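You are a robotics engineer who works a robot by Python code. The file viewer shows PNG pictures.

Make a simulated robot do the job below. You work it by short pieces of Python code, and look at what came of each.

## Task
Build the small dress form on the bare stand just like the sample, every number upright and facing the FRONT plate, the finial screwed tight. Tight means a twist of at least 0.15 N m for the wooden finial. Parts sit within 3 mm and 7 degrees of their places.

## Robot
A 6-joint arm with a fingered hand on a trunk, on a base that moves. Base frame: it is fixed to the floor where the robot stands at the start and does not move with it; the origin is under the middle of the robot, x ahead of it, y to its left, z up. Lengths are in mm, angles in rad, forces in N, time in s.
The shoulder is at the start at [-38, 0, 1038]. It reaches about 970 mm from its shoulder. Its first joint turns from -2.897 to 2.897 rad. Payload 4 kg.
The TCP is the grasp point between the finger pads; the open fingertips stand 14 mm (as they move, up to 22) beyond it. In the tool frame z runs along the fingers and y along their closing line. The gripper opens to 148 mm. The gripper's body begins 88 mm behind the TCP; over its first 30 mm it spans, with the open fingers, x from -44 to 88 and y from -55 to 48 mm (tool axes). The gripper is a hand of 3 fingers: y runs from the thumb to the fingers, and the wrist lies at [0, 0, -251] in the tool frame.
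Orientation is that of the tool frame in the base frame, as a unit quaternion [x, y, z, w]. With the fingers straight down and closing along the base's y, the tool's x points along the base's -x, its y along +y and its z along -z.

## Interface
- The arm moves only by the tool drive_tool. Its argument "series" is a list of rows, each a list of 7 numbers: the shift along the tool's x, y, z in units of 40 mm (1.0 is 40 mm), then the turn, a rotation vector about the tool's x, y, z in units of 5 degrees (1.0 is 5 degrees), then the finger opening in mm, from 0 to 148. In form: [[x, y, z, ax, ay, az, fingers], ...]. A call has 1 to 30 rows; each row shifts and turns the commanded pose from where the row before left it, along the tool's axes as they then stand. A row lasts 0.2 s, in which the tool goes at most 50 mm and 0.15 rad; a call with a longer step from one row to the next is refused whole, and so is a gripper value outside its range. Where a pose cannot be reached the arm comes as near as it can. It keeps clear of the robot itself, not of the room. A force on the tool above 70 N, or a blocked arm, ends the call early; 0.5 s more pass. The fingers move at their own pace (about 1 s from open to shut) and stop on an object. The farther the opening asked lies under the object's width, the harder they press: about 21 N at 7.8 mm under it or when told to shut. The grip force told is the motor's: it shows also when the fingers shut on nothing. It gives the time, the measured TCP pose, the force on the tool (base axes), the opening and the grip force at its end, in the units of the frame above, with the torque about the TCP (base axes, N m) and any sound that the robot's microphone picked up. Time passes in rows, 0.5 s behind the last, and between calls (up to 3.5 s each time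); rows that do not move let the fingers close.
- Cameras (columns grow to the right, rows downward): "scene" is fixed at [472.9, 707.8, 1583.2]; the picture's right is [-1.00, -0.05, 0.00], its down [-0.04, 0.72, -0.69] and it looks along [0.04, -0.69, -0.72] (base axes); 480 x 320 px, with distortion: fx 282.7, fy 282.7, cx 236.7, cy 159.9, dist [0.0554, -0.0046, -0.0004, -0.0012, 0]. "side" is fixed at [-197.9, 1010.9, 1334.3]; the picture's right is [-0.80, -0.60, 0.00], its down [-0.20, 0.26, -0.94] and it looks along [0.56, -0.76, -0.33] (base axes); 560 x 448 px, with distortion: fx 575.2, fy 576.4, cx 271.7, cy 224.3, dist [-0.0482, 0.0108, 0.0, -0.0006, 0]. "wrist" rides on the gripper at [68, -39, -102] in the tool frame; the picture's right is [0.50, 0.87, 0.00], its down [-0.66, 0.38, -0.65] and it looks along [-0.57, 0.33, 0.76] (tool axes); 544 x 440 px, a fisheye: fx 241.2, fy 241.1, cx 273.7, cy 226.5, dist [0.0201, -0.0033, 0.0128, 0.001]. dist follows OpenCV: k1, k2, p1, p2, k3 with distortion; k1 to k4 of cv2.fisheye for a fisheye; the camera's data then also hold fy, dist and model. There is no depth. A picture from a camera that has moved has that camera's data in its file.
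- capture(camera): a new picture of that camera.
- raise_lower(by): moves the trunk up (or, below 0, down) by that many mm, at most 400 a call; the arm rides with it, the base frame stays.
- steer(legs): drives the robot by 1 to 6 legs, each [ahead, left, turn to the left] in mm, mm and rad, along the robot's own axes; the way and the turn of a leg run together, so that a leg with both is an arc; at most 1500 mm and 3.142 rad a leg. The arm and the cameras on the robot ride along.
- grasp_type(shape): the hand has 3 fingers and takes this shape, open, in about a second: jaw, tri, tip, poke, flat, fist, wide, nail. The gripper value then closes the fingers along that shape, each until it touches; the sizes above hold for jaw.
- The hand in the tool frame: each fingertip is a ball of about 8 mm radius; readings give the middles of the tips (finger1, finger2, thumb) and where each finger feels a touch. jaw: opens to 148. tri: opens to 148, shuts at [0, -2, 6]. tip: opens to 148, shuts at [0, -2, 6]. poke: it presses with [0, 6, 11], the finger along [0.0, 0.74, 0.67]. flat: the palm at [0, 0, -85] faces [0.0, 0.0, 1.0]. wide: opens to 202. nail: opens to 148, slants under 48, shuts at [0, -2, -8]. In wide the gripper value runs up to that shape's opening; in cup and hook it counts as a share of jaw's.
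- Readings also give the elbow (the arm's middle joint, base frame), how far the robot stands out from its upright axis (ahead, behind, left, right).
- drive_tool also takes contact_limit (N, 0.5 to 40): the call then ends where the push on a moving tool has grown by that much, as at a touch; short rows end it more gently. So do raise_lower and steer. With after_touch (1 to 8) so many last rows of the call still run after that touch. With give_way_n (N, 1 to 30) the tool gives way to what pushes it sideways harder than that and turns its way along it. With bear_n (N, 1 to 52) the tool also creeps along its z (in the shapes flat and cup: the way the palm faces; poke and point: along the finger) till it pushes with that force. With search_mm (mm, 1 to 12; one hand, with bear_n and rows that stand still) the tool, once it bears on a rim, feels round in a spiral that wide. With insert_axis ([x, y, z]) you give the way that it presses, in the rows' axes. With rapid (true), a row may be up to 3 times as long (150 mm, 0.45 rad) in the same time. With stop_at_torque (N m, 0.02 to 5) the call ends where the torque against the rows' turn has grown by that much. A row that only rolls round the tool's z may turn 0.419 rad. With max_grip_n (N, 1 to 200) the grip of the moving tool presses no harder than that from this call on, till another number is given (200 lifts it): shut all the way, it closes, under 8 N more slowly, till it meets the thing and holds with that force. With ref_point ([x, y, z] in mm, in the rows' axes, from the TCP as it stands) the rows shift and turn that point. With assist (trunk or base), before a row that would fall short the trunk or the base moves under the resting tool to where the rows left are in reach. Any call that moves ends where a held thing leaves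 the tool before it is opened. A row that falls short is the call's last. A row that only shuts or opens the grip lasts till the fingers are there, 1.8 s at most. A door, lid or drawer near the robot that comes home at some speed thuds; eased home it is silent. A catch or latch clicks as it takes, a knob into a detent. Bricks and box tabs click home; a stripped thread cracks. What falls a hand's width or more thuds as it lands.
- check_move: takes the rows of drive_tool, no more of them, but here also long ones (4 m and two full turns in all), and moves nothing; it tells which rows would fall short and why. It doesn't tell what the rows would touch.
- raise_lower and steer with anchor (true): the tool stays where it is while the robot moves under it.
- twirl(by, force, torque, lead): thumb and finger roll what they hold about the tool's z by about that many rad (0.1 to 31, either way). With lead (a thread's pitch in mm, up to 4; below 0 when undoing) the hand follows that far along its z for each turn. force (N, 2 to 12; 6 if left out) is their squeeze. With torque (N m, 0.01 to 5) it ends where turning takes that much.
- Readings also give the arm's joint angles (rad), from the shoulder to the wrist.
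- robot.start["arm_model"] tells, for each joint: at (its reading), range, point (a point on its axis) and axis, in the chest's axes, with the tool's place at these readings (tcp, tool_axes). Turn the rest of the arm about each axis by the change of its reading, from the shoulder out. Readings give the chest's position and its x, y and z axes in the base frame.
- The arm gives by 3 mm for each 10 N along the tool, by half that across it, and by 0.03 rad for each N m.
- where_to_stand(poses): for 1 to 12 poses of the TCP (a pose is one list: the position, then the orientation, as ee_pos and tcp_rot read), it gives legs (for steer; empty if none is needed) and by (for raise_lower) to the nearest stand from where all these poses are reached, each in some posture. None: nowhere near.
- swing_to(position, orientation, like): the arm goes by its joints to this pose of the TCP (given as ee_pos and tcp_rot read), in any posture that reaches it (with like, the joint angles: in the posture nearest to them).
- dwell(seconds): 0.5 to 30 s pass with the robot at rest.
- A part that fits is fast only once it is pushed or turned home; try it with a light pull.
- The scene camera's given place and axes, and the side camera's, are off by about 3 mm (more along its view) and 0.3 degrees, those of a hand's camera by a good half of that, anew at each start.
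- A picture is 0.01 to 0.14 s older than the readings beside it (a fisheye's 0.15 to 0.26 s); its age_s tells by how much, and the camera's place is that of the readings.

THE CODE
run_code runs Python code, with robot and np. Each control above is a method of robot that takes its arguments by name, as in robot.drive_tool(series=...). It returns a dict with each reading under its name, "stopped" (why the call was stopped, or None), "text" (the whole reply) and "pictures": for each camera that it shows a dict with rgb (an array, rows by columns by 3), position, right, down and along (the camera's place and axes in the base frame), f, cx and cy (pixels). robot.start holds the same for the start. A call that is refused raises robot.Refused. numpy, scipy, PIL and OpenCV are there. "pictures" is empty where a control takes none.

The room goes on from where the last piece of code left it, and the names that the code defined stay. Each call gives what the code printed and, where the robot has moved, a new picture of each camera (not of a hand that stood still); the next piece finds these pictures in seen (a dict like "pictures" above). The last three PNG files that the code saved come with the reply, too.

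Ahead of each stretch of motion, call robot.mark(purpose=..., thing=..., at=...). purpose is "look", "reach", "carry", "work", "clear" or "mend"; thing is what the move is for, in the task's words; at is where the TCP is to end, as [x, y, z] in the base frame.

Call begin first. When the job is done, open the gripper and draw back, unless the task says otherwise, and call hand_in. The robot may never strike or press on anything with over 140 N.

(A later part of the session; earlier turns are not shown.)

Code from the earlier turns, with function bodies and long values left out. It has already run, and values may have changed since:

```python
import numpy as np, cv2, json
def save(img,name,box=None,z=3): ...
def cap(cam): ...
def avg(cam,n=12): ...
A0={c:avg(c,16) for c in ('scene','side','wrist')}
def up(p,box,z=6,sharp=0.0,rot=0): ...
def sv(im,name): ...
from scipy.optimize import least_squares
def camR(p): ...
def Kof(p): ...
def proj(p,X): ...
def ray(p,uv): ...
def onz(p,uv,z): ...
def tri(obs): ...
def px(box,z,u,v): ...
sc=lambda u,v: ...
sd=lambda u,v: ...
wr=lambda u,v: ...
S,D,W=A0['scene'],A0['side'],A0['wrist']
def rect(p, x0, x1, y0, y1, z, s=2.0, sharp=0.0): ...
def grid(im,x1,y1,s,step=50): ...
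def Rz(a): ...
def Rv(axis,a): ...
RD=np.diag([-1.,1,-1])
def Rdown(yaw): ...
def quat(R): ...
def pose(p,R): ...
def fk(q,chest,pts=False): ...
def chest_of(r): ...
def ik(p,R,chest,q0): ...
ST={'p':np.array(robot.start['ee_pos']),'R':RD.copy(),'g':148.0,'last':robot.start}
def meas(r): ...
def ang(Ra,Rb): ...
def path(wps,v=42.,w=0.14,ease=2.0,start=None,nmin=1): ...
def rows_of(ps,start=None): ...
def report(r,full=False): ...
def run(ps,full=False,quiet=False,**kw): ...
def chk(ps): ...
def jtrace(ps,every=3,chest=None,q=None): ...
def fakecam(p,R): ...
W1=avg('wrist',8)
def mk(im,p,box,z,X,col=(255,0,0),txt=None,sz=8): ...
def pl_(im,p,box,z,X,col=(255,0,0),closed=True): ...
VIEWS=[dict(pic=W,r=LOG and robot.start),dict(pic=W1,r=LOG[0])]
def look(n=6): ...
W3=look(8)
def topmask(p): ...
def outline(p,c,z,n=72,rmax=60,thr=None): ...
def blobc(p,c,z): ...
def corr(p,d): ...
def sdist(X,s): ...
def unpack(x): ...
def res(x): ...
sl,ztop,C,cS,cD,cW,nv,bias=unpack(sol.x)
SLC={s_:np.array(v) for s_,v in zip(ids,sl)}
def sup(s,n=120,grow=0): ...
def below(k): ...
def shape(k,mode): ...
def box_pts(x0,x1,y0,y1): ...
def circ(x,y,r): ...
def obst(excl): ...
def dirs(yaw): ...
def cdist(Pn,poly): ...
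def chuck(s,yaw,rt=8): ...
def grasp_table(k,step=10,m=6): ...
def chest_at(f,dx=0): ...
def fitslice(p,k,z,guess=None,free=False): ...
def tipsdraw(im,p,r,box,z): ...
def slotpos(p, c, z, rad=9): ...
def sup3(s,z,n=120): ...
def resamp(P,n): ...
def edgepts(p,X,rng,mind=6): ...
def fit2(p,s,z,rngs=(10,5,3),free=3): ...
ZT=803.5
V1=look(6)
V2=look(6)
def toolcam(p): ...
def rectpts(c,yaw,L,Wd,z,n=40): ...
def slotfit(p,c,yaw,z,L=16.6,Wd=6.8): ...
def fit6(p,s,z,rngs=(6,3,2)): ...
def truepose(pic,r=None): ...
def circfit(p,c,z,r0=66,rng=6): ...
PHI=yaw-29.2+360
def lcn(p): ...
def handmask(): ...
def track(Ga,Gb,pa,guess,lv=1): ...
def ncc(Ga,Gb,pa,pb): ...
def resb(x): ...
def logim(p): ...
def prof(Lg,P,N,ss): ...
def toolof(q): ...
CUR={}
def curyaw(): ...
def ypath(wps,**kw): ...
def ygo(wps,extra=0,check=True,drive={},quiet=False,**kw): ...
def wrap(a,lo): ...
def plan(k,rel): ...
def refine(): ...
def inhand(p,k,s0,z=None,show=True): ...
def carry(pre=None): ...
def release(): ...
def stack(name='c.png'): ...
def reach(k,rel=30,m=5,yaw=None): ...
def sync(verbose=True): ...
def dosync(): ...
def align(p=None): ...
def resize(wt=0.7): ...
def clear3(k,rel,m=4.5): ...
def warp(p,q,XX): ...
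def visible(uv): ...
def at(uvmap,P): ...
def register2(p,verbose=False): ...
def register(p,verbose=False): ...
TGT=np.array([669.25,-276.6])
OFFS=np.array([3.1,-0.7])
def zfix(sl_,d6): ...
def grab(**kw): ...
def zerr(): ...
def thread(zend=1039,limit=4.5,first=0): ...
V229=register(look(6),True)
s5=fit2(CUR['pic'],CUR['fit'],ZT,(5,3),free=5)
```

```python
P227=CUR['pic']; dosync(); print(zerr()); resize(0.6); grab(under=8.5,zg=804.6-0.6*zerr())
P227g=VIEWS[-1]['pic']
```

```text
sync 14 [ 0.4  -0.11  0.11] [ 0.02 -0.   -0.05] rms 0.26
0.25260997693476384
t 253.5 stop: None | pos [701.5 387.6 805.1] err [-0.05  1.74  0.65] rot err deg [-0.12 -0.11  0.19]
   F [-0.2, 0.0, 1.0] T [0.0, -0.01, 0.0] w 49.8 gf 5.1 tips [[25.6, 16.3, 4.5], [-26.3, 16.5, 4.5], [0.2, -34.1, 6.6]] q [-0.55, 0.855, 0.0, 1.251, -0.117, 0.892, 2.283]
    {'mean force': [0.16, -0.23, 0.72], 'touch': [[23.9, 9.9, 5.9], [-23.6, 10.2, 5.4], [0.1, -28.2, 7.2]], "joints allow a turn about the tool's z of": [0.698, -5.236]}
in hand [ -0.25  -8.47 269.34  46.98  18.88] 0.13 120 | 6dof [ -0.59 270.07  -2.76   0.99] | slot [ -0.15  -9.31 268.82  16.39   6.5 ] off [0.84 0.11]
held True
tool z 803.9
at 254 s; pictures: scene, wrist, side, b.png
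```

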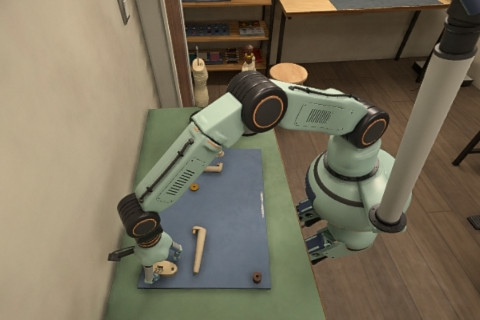

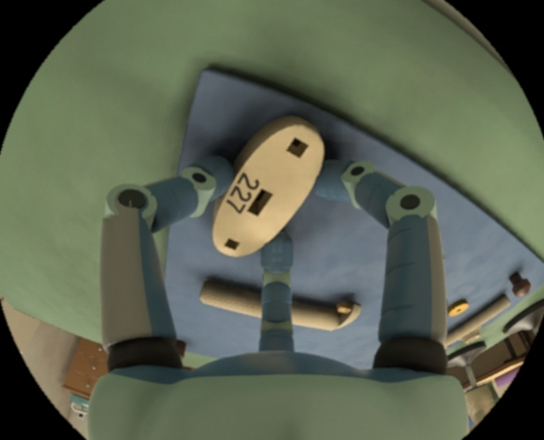

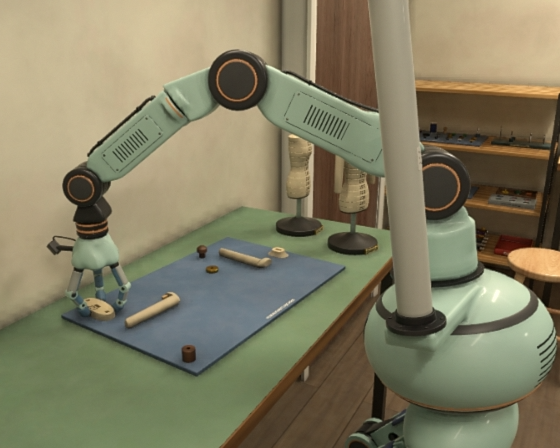

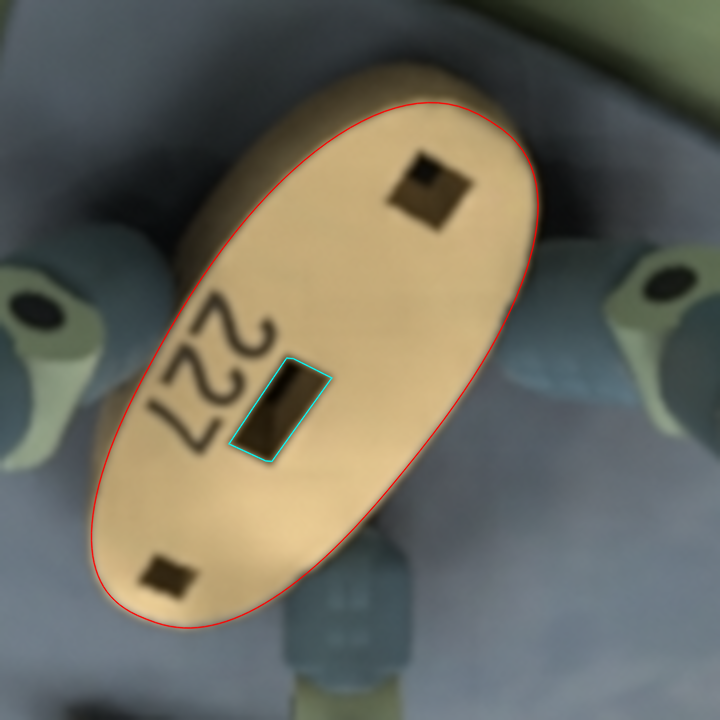

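```python
carry()
p=VIEWS[-1]['pic']; q=register(p)
LM=np.array([669.87,-274.82,188.78,46.38,21.89,2.4])
def landmark(q,LM,z,excl=None):
    s=LM.copy()
    for rg in (5,3,2):
        X=resamp(sup3(s,z,400),160); o,idx=edgepts(q,X,rg,mind=3)
        if excl is not None:
            k=np.array([cv2.pointPolygonTest(excl.astype(np.float32),(float(a),float(b)),True)<-4 for a,b in o]); o=o[k]
        Xo=onz(q,o,z); so=least_squares(lambda x:sdist(Xo,np.r_[x,s[3:]])[0],s[:3],loss='cauchy',f_scale=.3); s[:3]=so.x
    return s,np.median(np.abs(so.fun)),o
ex=proj(toolcam(p),sup3(CUR['s'],-1.6)); ex=cv2.convexHull(np.r_[ex,proj(toolcam(p),sup3(CUR['s']+[0,0,0,0,2.5,0],-16))].astype(np.float32))[:,0]
s,e,o=landmark(q,LM,1053,ex); print(s[:3]-LM[:3],e,len(o))
im=up(p,(190,70,370,280),4); pl_(im,q,(190,70),4,sup3(s,1053))
for u in o: cv2.circle(im,tuple(np.round((u-[190,70]+.5)*4-.5).astype(int)),1,(0,255,255),-1)
sv(im,'a.png')
```

```text
t 258.8 stop: None | pos [ 682.7 -275.4 1142.4] err [1.14 0.49 1.4 ] rot err deg [ 0.24  0.1  -0.21]
   F [0.0, 0.1, -0.9] T [0.02, 0.03, -0.03] w 49.2 gf 5.1 tips [[26.0, 15.1, 4.8], [-26.6, 14.7, 5.4], [0.2, -34.1, 6.6]] q [0.639, 0.579, 0.0, 0.78, 0.101, 1.646, -0.785]
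    {'touch': [[25.0, 8.9, 5.3], [-25.0, 9.1, 7.5], [0.4, -28.4, 7.1]], "joints allow a turn about the tool's z of": [3.665, -2.094]}
24 rows
sync 14 [0.07 0.26 0.26] [-0.05 -0.07  0.03] rms 0.28
in hand [ -1.34  -9.42 268.69  46.8   18.72] 0.3 115 | 6dof [ -1.36 270.2   -3.45   1.68] | slot [ -0.83 -10.3  269.47  16.48   6.59] off [0.87 0.53]
moved in hand [-0.68 -0.99  0.65] dz -0.77 tilt [-0.69  0.69]
   reg2 299 10 [ 2.05  0.16  2.13 -0.57  0.14  0.34] sd [0.4  0.48 0.65]
slot bottom [ 673.35 -276.64 1123.86] corr [-4.1   0.04] dyaw 0.22 cmd-reg [-2.35  0.5   1.04] fine False
[ 0.65 -0.1  -0.12] 0.3110856611799047 79
at 259 s; pictures: scene, wrist, side, b.png, a.png
```

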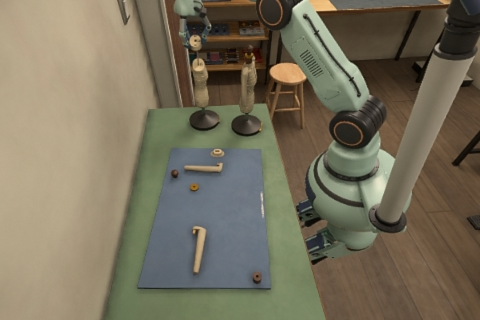

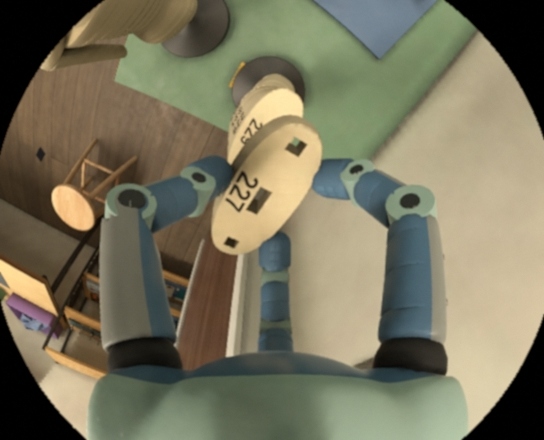

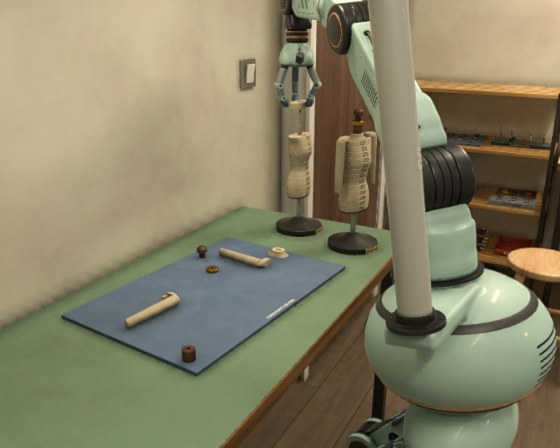

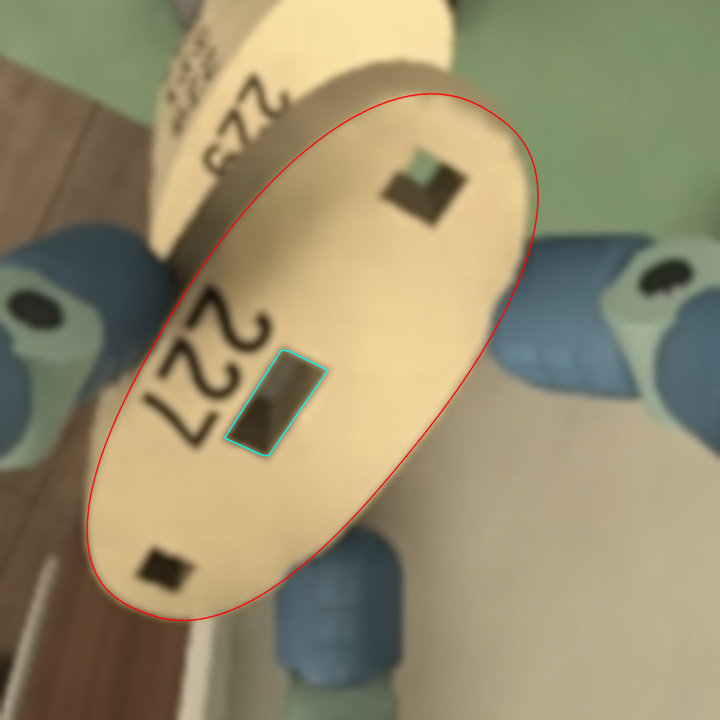

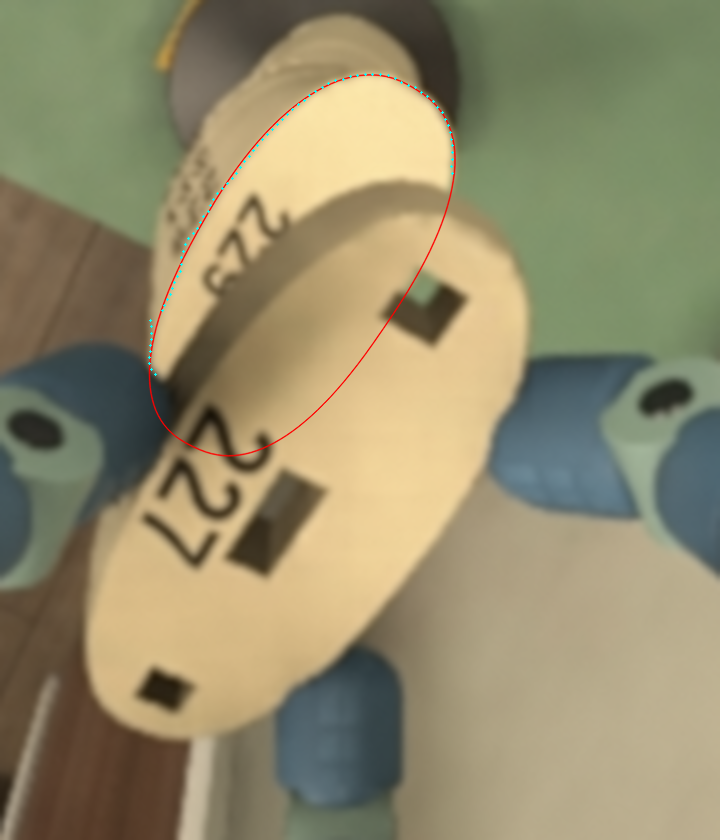

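```python
T=toolcam(p); s_h,sl_h,d6=inhand(p,227,CUR['s'][:3],show=False); xy,z=zfix(sl_h,d6)
for dz in (0,1.5):
    q0=dict(p); q0['position']=p['position']+[0,0,dz]; pc,Rc=toolof(q0); sw=pc+Rc@RD@np.array([*xy,z-14.2])
    s,e,o=landmark(q0,LM,1053,ex); print(dz,'slot',sw,'landmark',s[:3],'slot-landmark',sw[:2]-s[:2],e)
S9=corr(avg('scene',10),cS); D9=corr(avg('side',10),cD)
bx=(178,25,222,85); im=up(S9,bx,18,0.4)
pl_(im,S9,bx,18,sup3([673.3+0.87,-276.6,PHI,*SLC[227][3:]],1139.5)); pl_(im,S9,bx,18,sup3(LM,1053),(0,255,255))
for z in (1120,1085): mk(im,S9,bx,18,[*TGT,z],(0,255,0))
mk(im,S9,bx,18,[673.3,-276.6,1139.5],(0,0,255))
bd=(278,88,325,148); im2=up(D9,bd,18,0.4)
pl_(im2,D9,bd,18,sup3([673.3+0.87,-276.6,PHI,*SLC[227][3:]],1139.5)); pl_(im2,D9,bd,18,sup3(LM,1053),(0,255,255))
for z in (1120,1085): mk(im2,D9,bd,18,[*TGT,z],(0,255,0))
sv(np.concatenate([im,im2],1),'a.png')
print(fit2(S9,[674,-276.6,PHI,*SLC[227][3:]],1139.5,(2,1.5)),landmark(S9,LM,1053)[:2])
```

```text
in hand [ -1.34  -9.42 268.69  46.8   18.72] 0.3 115 | 6dof [ -1.36 270.2   -3.45   1.68] | slot [ -0.83 -10.3  269.47  16.48   6.59] off [0.87 0.53]
0 slot [ 671.9  -277.38 1127.12] landmark [ 669.84 -276.08  187.99] slot-landmark [ 2.06 -1.3 ] 0.26918289438654813
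1.5 slot [ 671.9  -277.38 1128.62] landmark [ 669.81 -276.2   187.56] slot-landmark [ 2.09 -1.18] 0.2692332073356497
(array([ 672.02, -280.49,  189.11,   47.04,   19.01,    2.4 ]), 0.6, 119) (array([ 668.88, -274.57,  189.  ,   46.38,   21.89,    2.4 ]), np.float64(0.5215299251889731))
at 259 s; pictures: a.png
```

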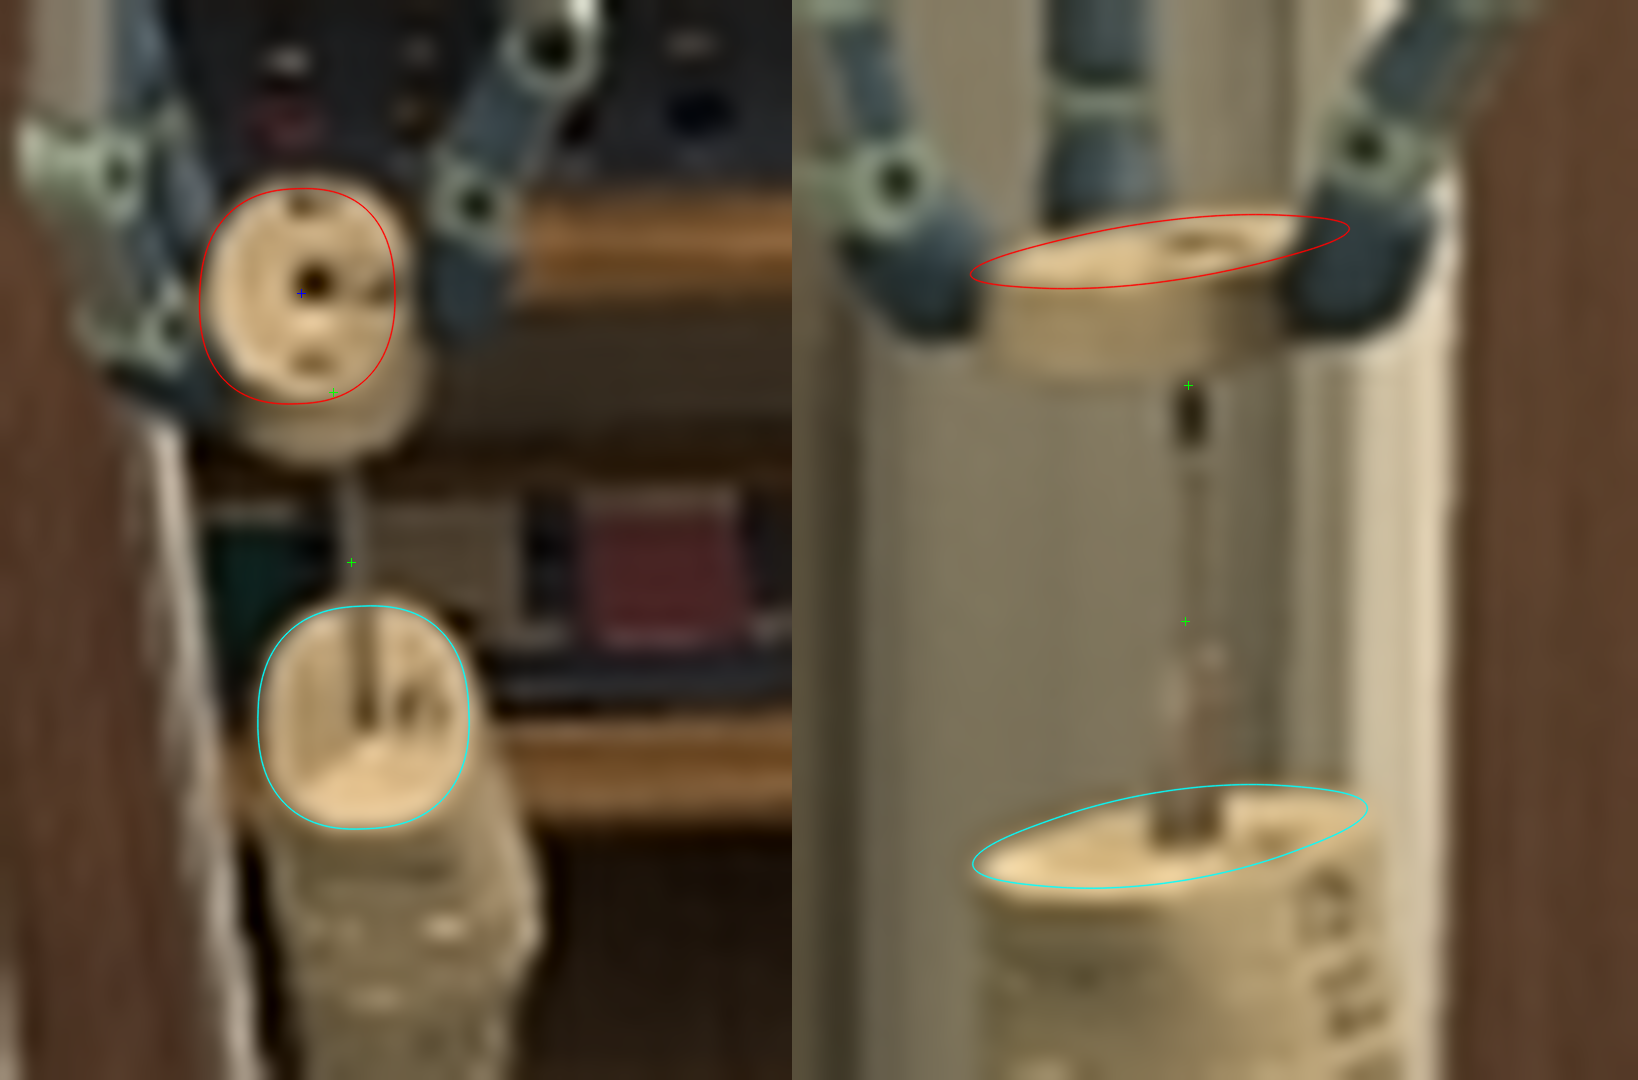

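```python
CUR['corr']=np.array([-1.85,0.5]); CUR['cr']=np.r_[OFFS,0]; CUR['dyaw']=0.1
r=thread(zend=1067.5,first=1)
if CUR['on']:
    P227on=look(5); release(); V227=look(8)
```

```text
corr used [-1.85  0.5 ] cmd-reg [ 3.1 -0.7  0. ]
t 263.1 stop: None | pos [ 680.3 -274.2 1067.6] err [0.52 0.93 0.1 ] rot err deg [ 0.24  0.1  -0.29]
   F [-0.2, -0.3, -0.2] T [0.04, 0.03, 0.0] w 49.2 gf 5.1 tips [[26.0, 15.1, 4.8], [-26.0, 14.2, 5.6], [0.2, -34.1, 6.6]] q [0.625, 0.548, 0.0, 1.049, 0.101, 1.408, -0.796]
    {'touch': [[24.9, 9.1, 6.0], [-25.5, 8.9, 7.7], [0.3, -28.8, 6.7]], "joints allow a turn about the tool's z of": [3.665, -2.094]}
sync 14 [ 0.04 -0.1   0.14] [0.02 0.06 0.01] rms 0.27
t 265.4 stop: None | pos [ 678.4 -275.2 1141.7] err [-1.42  0.03 -0.3 ] rot err deg [ 0.14 -0.04 -0.3 ]
   F [-0.2, -0.5, 0.3] T [0.0, 0.0, 0.03] w 66.4 gf 0.0 tips [[36.3, 19.6, 4.8], [-34.8, 19.8, 5.7], [0.8, -40.9, 5.7]] q [0.641, 0.564, 0.0, 0.812, 0.101, 1.63, -0.789]
    {"joints allow a turn about the tool's z of": [3.665, -2.094]}
at 265 s; pictures: scene, wrist, side, c.png
```

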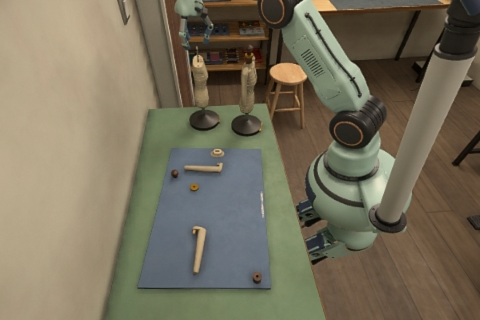

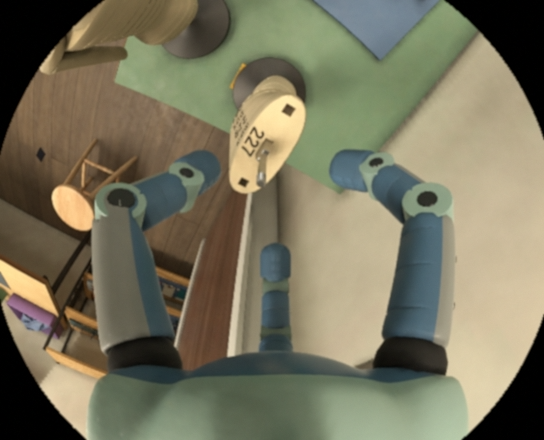

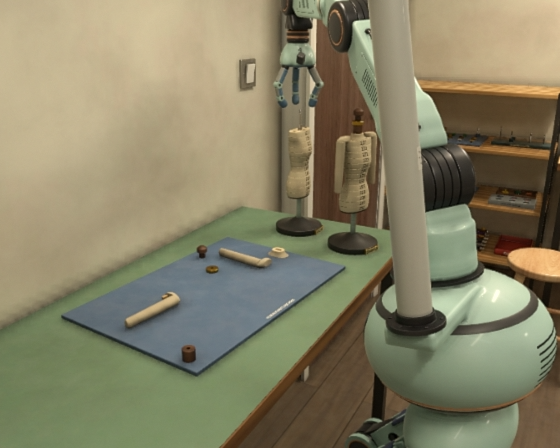

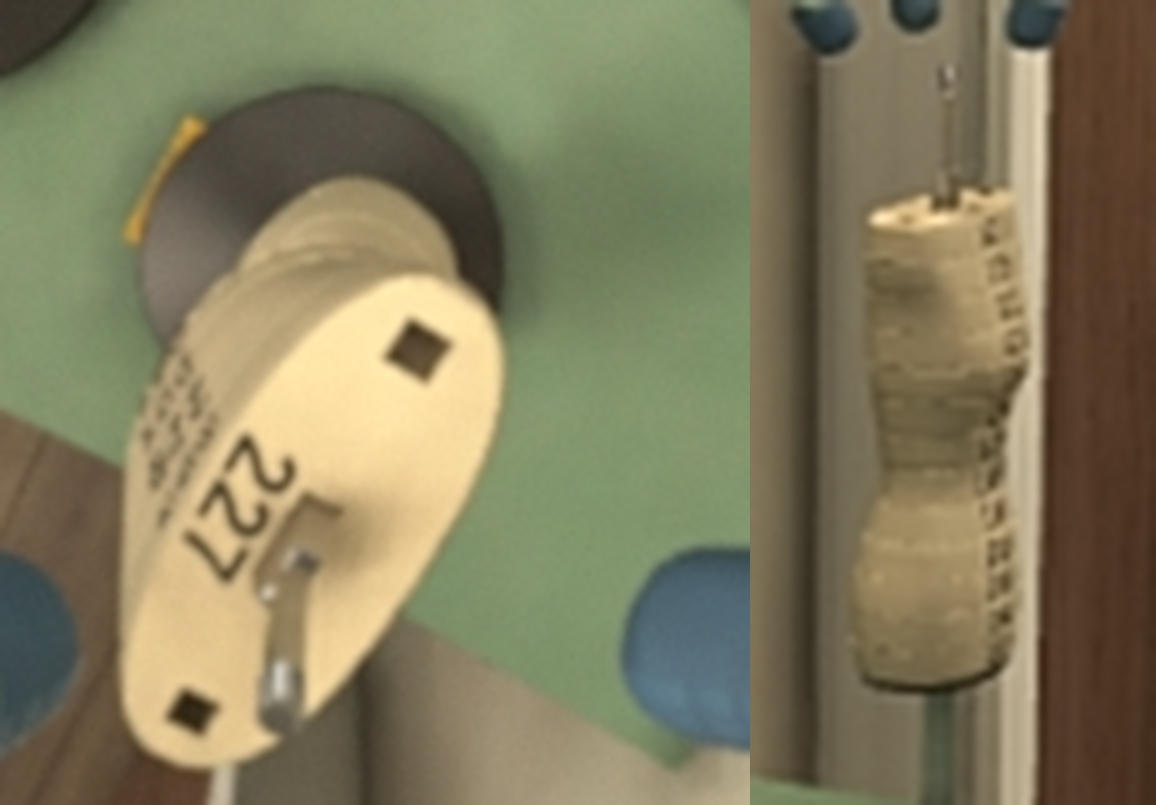

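```python
NB=np.array([589,-69,-90,17.5,14,2.4]); cand=[]
for i,v in enumerate(VIEWS):
    p=v['pic']; X=np.r_[sup3(NB+[0,0,0,10,5,0],789,24),sup3(NB,803,24)]; uv=proj(p,X); dist=np.linalg.norm(p['position']-X.mean(0))
    if dist<330 and v['r']['time_s']>8:
        u=np.clip(uv,0,[543,439]).astype(int); ok=(uv[:,1]>3)&(uv[:,0]<540)&(uv[:,0]>3)&(np.hypot(uv[:,0]-273,uv[:,1]-226)<272)
        if ok.all(): cand.append((i,round(dist),np.round(uv.mean(0))))
print(cand)
ims=[]
for i,d,c in cand:
    p=VIEWS[i]['pic']; c=c.astype(int); b=(max(0,c[0]-32),max(0,c[1]-32)); im=up(p,(b[0],b[1],b[0]+64,b[1]+64),5,0.4)
    if im.shape[:2]==(320,320): cv2.putText(im,str(i),(5,20),0,0.7,(255,0,0),2); ims.append(im)
while len(ims)%6: ims.append(np.zeros((320,320,3),np.uint8))
sv(np.concatenate([np.concatenate(ims[i:i+6],1) for i in range(0,len(ims),6)],0),'a.png')
sv(np.concatenate([up(A0['side'],(262,238,296,265),24,0.4),up(W,(205,300,265,348),13.5,0.5,2)],1),'b.png')
```

```text
[(4, 214, array([159., 210.])), (5, 214, array([160., 209.])), (6, 214, array([160., 209.])), (7, 222, array([167., 271.])), (8, 218, array([164., 282.])), (9, 217, array([164., 281.])), (10, 217, array([164., 281.])), (11, 252, array([267., 322.])), (12, 252, array([267., 322.])), (31, 240, array([148., 258.])), (32, 228, array([140., 280.])), (39, 215, array([351., 256.])), (40, 201, array([359., 278.])), (51, 327, array([221., 328.])), (52, 320, array([220., 344.]))]
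at 265 s; pictures: a.png, b.png
```

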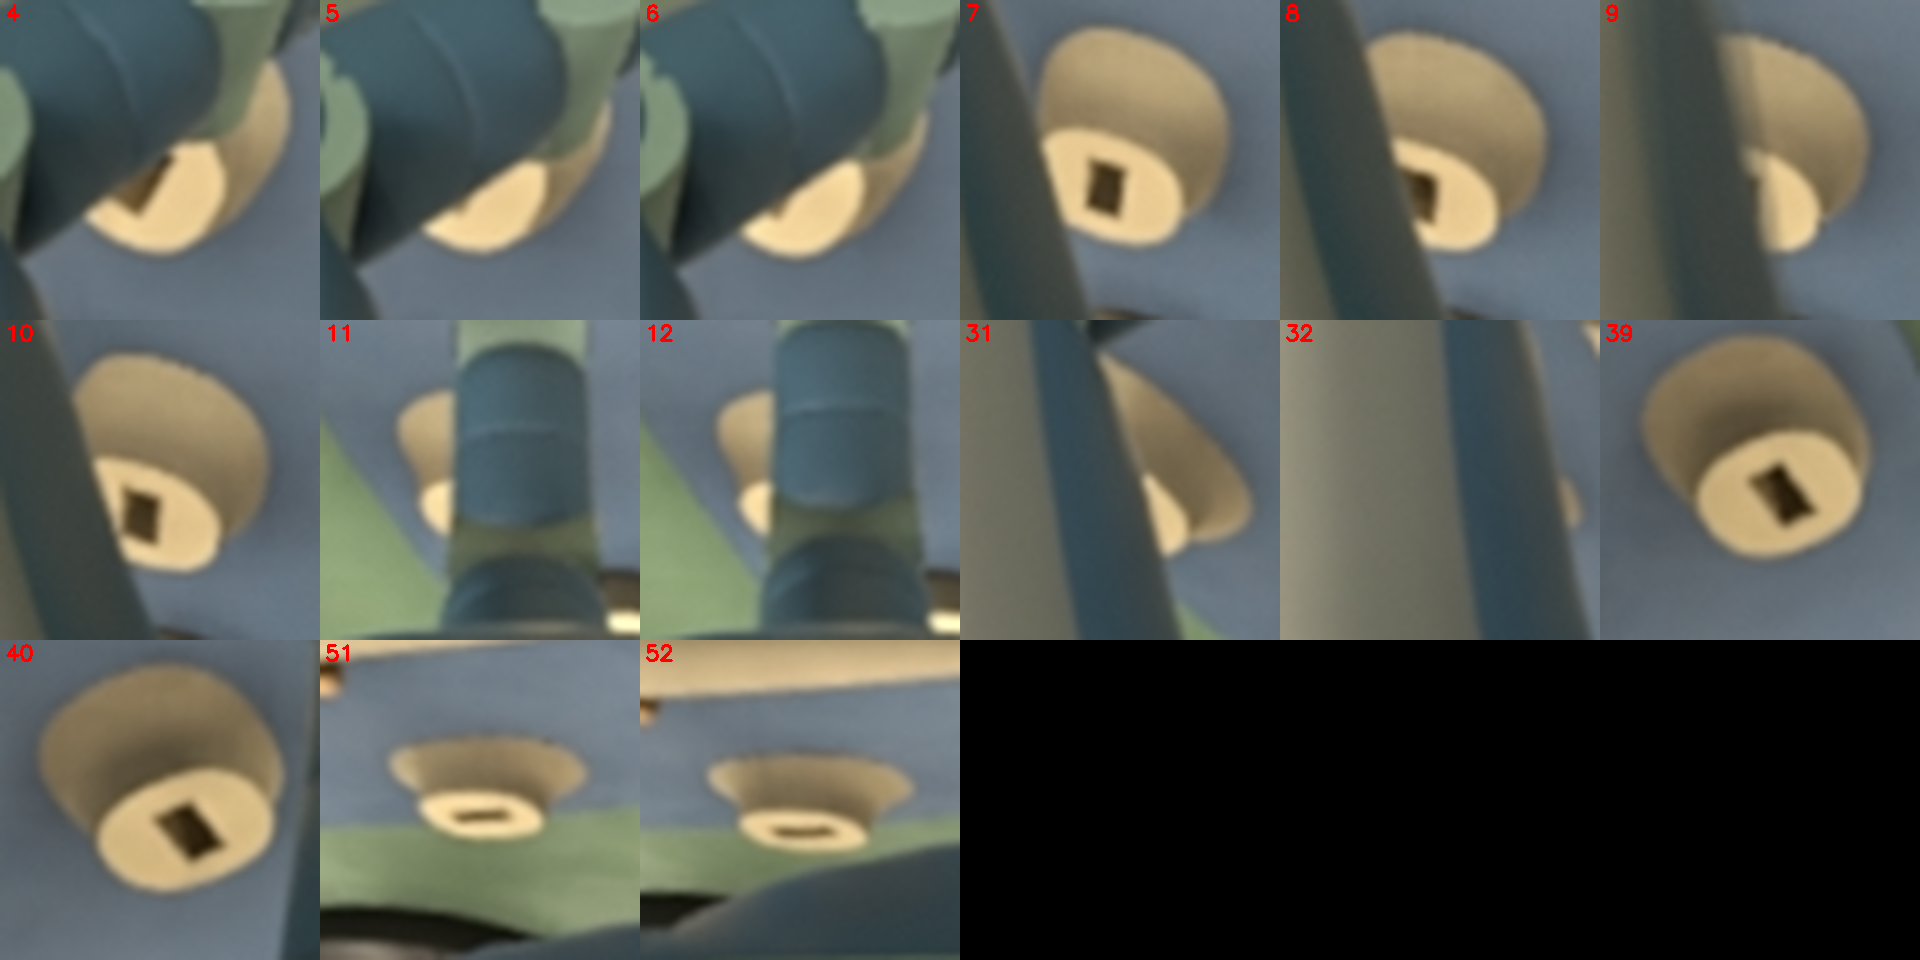

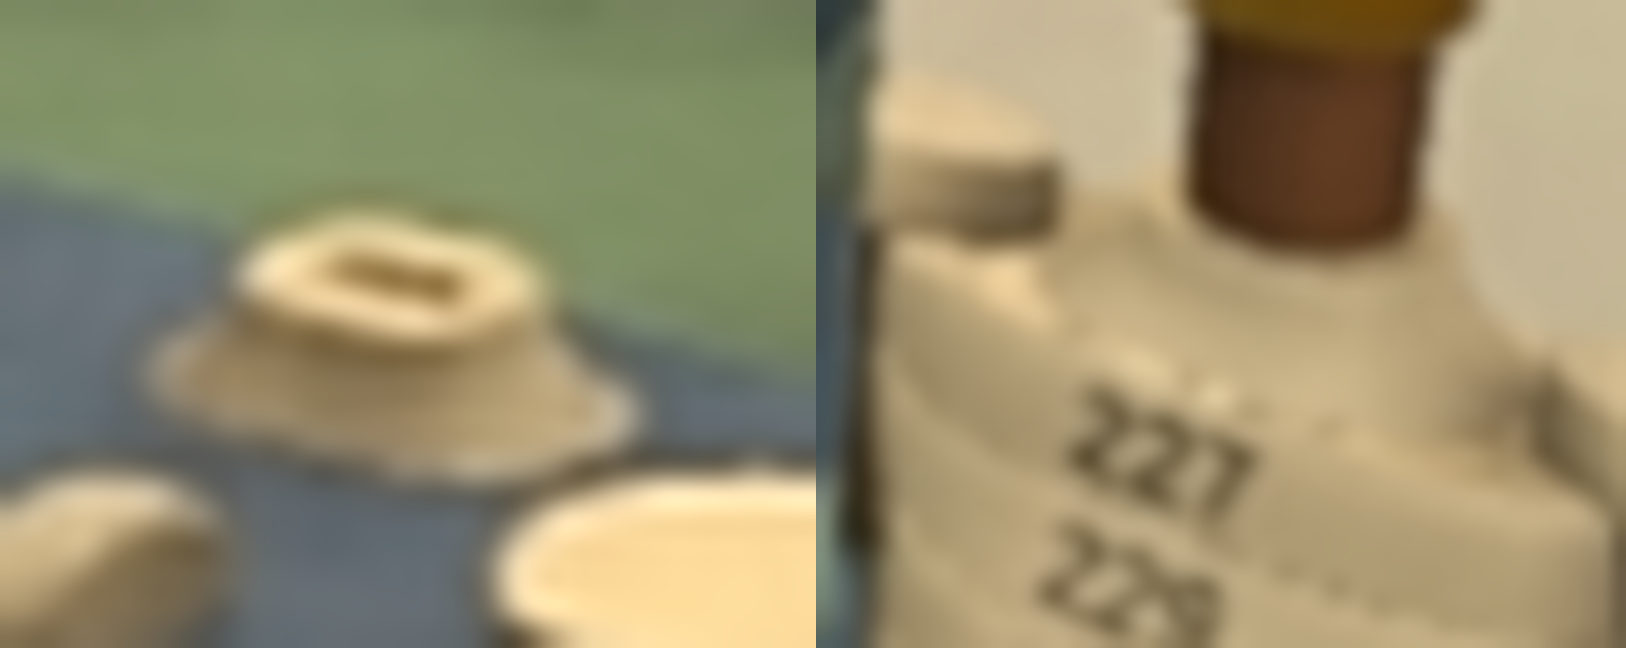

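```python
ims=[]
for nm,p in (('39',VIEWS[39]['pic']),('40',VIEWS[40]['pic']),('W3',W3),('V1',V1),('V2',V2),('7',VIEWS[7]['pic']),('W1',W1)):
    c=slotpos(p,(589,-69),ZT); c0=c[0] if c else NB[:2]
    s=fit2(p,np.r_[c0,-90,16.5,14,2.4],ZT,(3,2,1.5),free=5); 
    try: sl_=slotfit(p,s[0][:2],s[0][2],ZT)
    except Exception as e: sl_=None
    print(nm,s[0][:5],s[1:],sl_)
    a=rect(p,s[0][0]-36,s[0][0]+36,s[0][1]-28,s[0][1]+28,789.3,4.6); b=rect(p,s[0][0]-36,s[0][0]+36,s[0][1]-28,s[0][1]+28,ZT,4.6)
    for im in (a,b):
        h,w_=im.shape[:2]
        for d in (-27,0,27): cv2.line(im,(0,int((36-d)*4.6)),(w_,int((36-d)*4.6)),(255,0,0),1)
        for d in (-18,0,18): cv2.line(im,(int((28-d)*4.6),0),(int((28-d)*4.6),h),(255,0,0),1)
    ims.append(np.concatenate([a[:330,:256],b[:330,:256]],0))
sv(np.concatenate(ims,1),'a.png')
```

```text
39 [-8624.24 -1753.86   -80.03  7316.87   112.39] (2.08, 15) [-8627.2  -1757.95   -77.92    15.39    -7.28]
40 [588.98 -63.69 -86.05  13.28   5.24] (0.19, 93) [590.45 -63.43 -81.7   12.61   4.14]
W3 [590.65 -77.04 -87.18  11.26   5.18] (0.12, 35) [ 600.5  -114.92  -79.05   14.27    6.8 ]
V1 [590.39 -79.53 -87.26  21.25   7.32] (0.17, 61) [589.06 -83.94 -87.44  12.01   6.42]
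V2 [590.87 -62.53 -87.2   13.05   5.81] (0.12, 99) [587.45 -69.83 -26.88  13.92   4.59]
7 [6336.85 1354.48  -76.18 5936.76   55.28] (0.0, 1) [6333.58 1350.11  -76.08   15.94    4.31]
W1 [587.42 -61.99 -90.39  16.43   5.55] (0.22, 71) [589.73 -59.33 -88.28  15.73   2.11]
at 265 s; pictures: a.png
```

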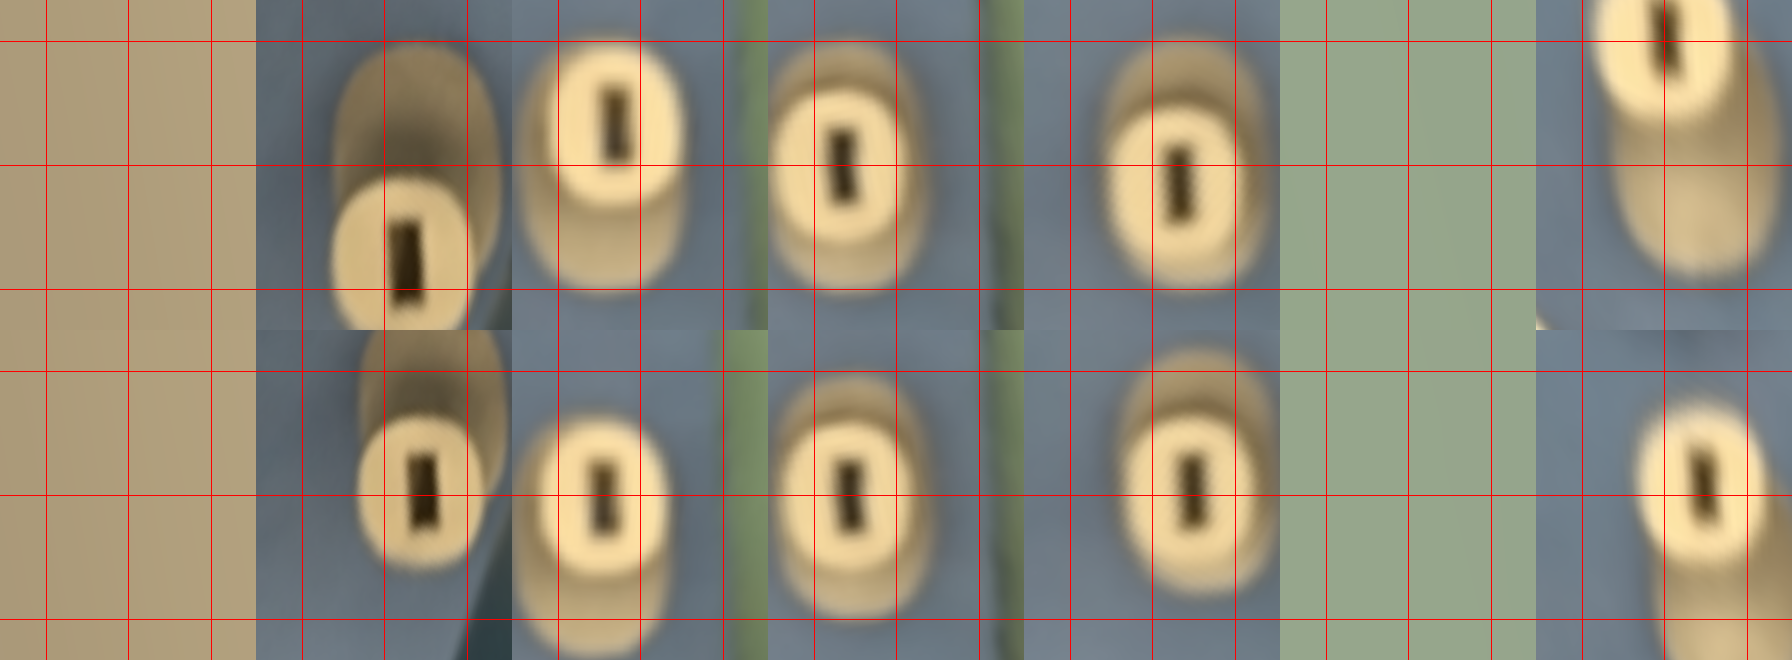

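```python
Sn=avg('scene',12); Dn=avg('side',12); Wn=avg('wrist',6)
sv(up(Sn,(0,0,480,320),3),'a.png'); sv(up(Dn,(0,0,560,448),2),'b.png'); sv(up(Wn,(0,0,544,440),2),'c.png')
print(cS,cD); print(ST['last']['text'])
```

```text
[ 1.65  1.7  -5.92  0.24 -0.1   0.08] [ 0.49  0.52 -3.43 -0.08  0.04 -0.09]
time_s: 265.4
ee_pos: [678.4, -275.2, 1141.7]
tcp_rot: [0.647, 0.763, 0.001, -0.001]
ft_force: [-0.2, -0.5, 0.3]
wrist_torque: [0.0, 0.0, 0.03]
gripper_width: 66.4
grasp_force: 0.0
shape: jaw
fingertips: [[36.3, 19.6, 4.8], [-34.8, 19.8, 5.7], [0.8, -40.9, 5.7]]
joint angles: [0.641, 0.564, 0.0, 0.812, 0.101, 1.63, -0.789]
elbow: [400.1, -77.2, 1334.8]
joints allow a turn about the tool's z of: [3.665, -2.094]
trunk travel left (down, up): [-226.0, 91.0]
robot x, y, heading: [199.6, 58.8, 0.003]
stands out: [534.0, 302.0, 346.0, 401.0]
chest position: [135.8, 60.0, 1079.2]
chest axes: [[0.9858, 0.0026, -0.1681], [-0.0027, 1.0, 0.0], [0.1681, 0.0005, 0.9858]]
at 265 s; pictures: a.png, b.png, c.png
```

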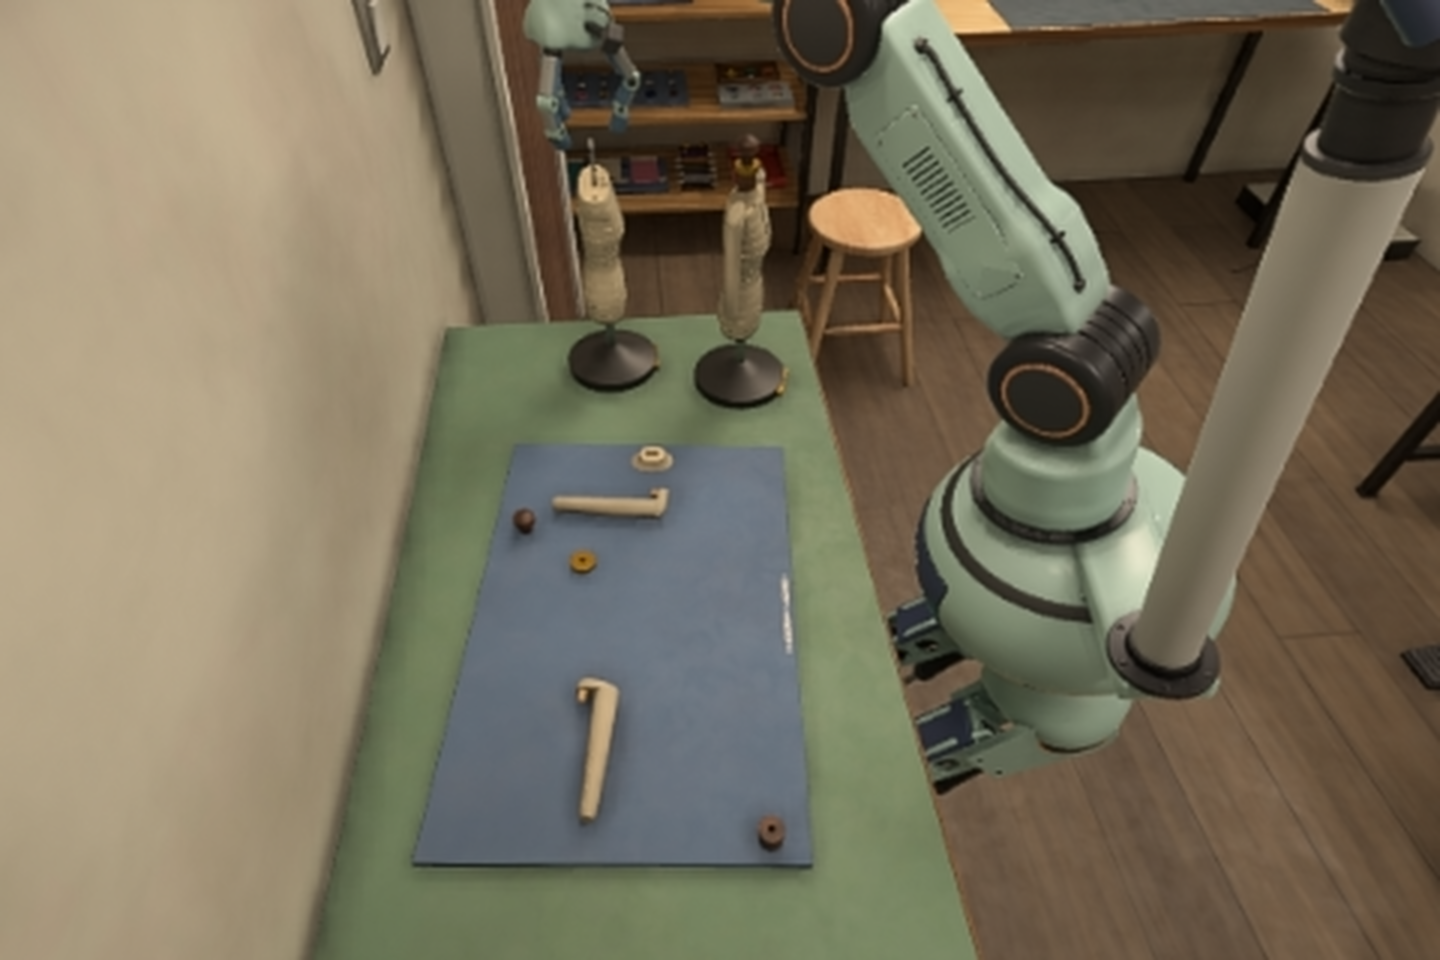

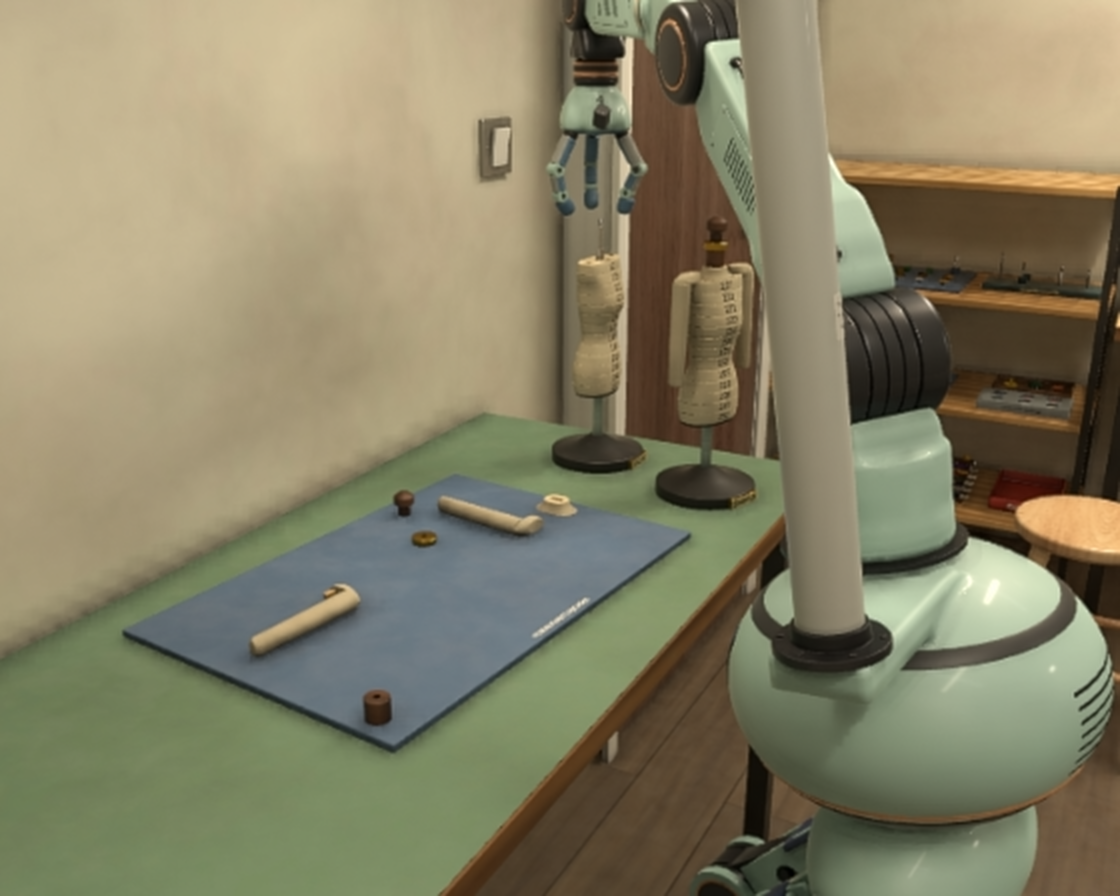

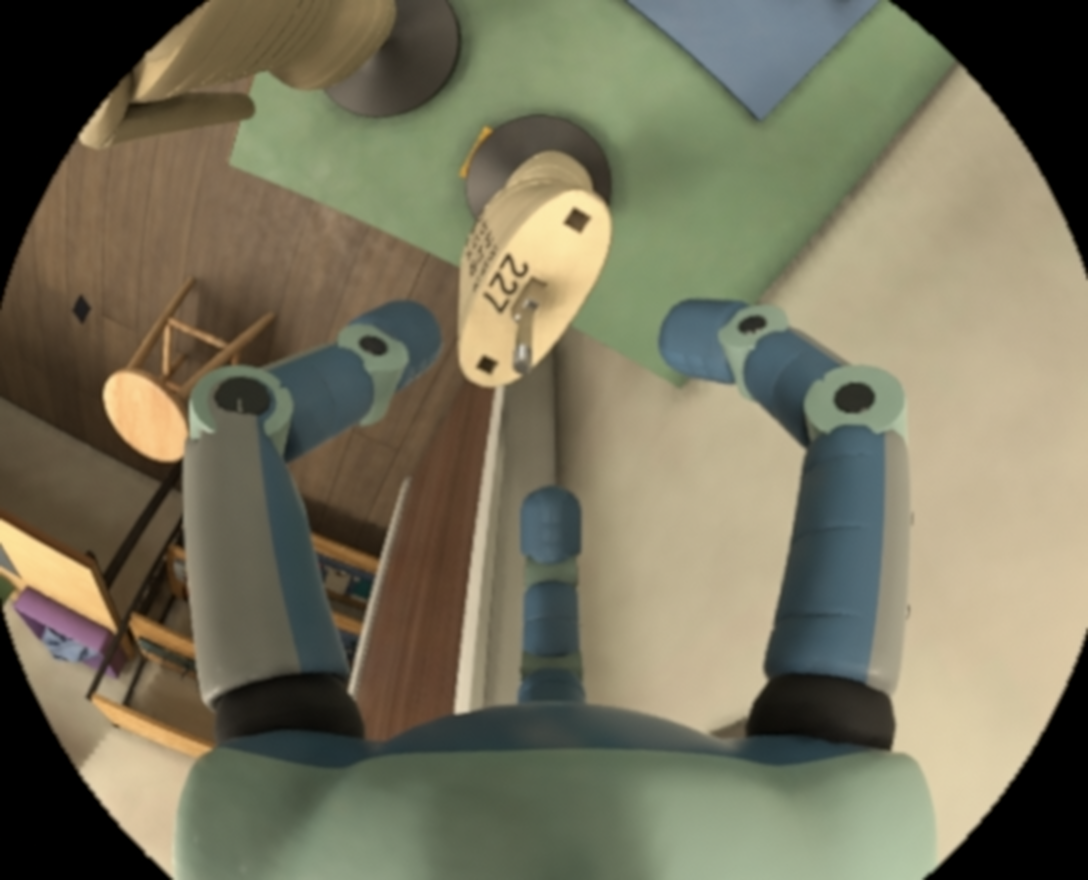

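```python
def zoomat(p,X,hw=30,z=8,sharp=0.3):
    uv=proj(p,np.array(X,float)); b=(int(uv[0]-hw),int(uv[1]-hw),int(uv[0]+hw),int(uv[1]+hw))
    f=p['f32'] if 'f32' in p else p['rgb'].astype(np.float32)
    pad=np.pad(f,((200,200),(200,200),(0,0)))
    q={'f32':pad}; return up(q,tuple(v+200 for v in b),z,sharp),b
NBc=np.array([589,-70,798.])
L=[]
for i,v in enumerate(VIEWS):
    p=v['pic']; d=np.linalg.norm(p['position']-NBc); uv=proj(p,NBc)
    if d<260 and 20<uv[0]<524 and 10<uv[1]<350: L.append((d,i,uv,p['position']))
L.sort(key=lambda a:a[0])
for a in L: print(a)
ims=[zoomat(VIEWS[a[1]]['pic'],NBc,45,5)[0] for a in L[:8]]
while len(ims)<8: ims.append(np.zeros_like(ims[0]))
sv(np.concatenate([np.concatenate(ims[:4],1),np.concatenate(ims[4:],1)],0),'a.png')
Sc=corr(Sn,cS); Dc=corr(Dn,cD)
sv(np.concatenate([zoomat(Dc,[480,-255,1095],30,10)[0],zoomat(Sc,[480,-255,1095],30,10)[0],zoomat(Dc,NBc,30,10)[0]],1),'b.png')
```

```text
(np.float64(199.3801645099131), 40, array([361.12, 280.  ]), array([752.5, -99.6, 908.2]))
(np.float64(212.60663206965108), 5, array([158.02, 209.85]), array([440.5, -80.3, 949.8]))
(np.float64(212.66758098027069), 6, array([157.55, 210.3 ]), array([440.1, -80.2, 949.5]))
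(np.float64(212.89304826602486), 4, array([157.12, 211.33]), array([439.3, -80.6, 949. ]))
(np.float64(213.2323146242145), 39, array([352.89, 258.26]), array([752.5, -98.4, 931.9]))
(np.float64(216.52981318977766), 9, array([161.7 , 283.56]), array([403.4, -54.2, 908.4]))
(np.float64(216.52981318977766), 10, array([161.69, 283.57]), array([403.4, -54.2, 908.4]))
(np.float64(216.6665179486669), 8, array([161.68, 283.59]), array([403.3, -54.2, 908.5]))
(np.float64(221.41047852348817), 7, array([165.49, 272.78]), array([404.4, -54. , 919.2]))
(np.float64(227.851552551217), 32, array([138.66, 282.71]), array([489.4, 103.6, 906.9]))
(np.float64(239.62499869587893), 31, array([146.27, 260.2 ]), array([489.7, 102.6, 931.3]))
(np.float64(251.6956296799768), 11, array([266.2 , 324.19]), array([366.9, -24.2, 907.2]))
(np.float64(251.69719903089901), 12, array([266.02, 324.27]), array([366.8, -24.2, 907. ]))
at 265 s; pictures: a.png, b.png
```

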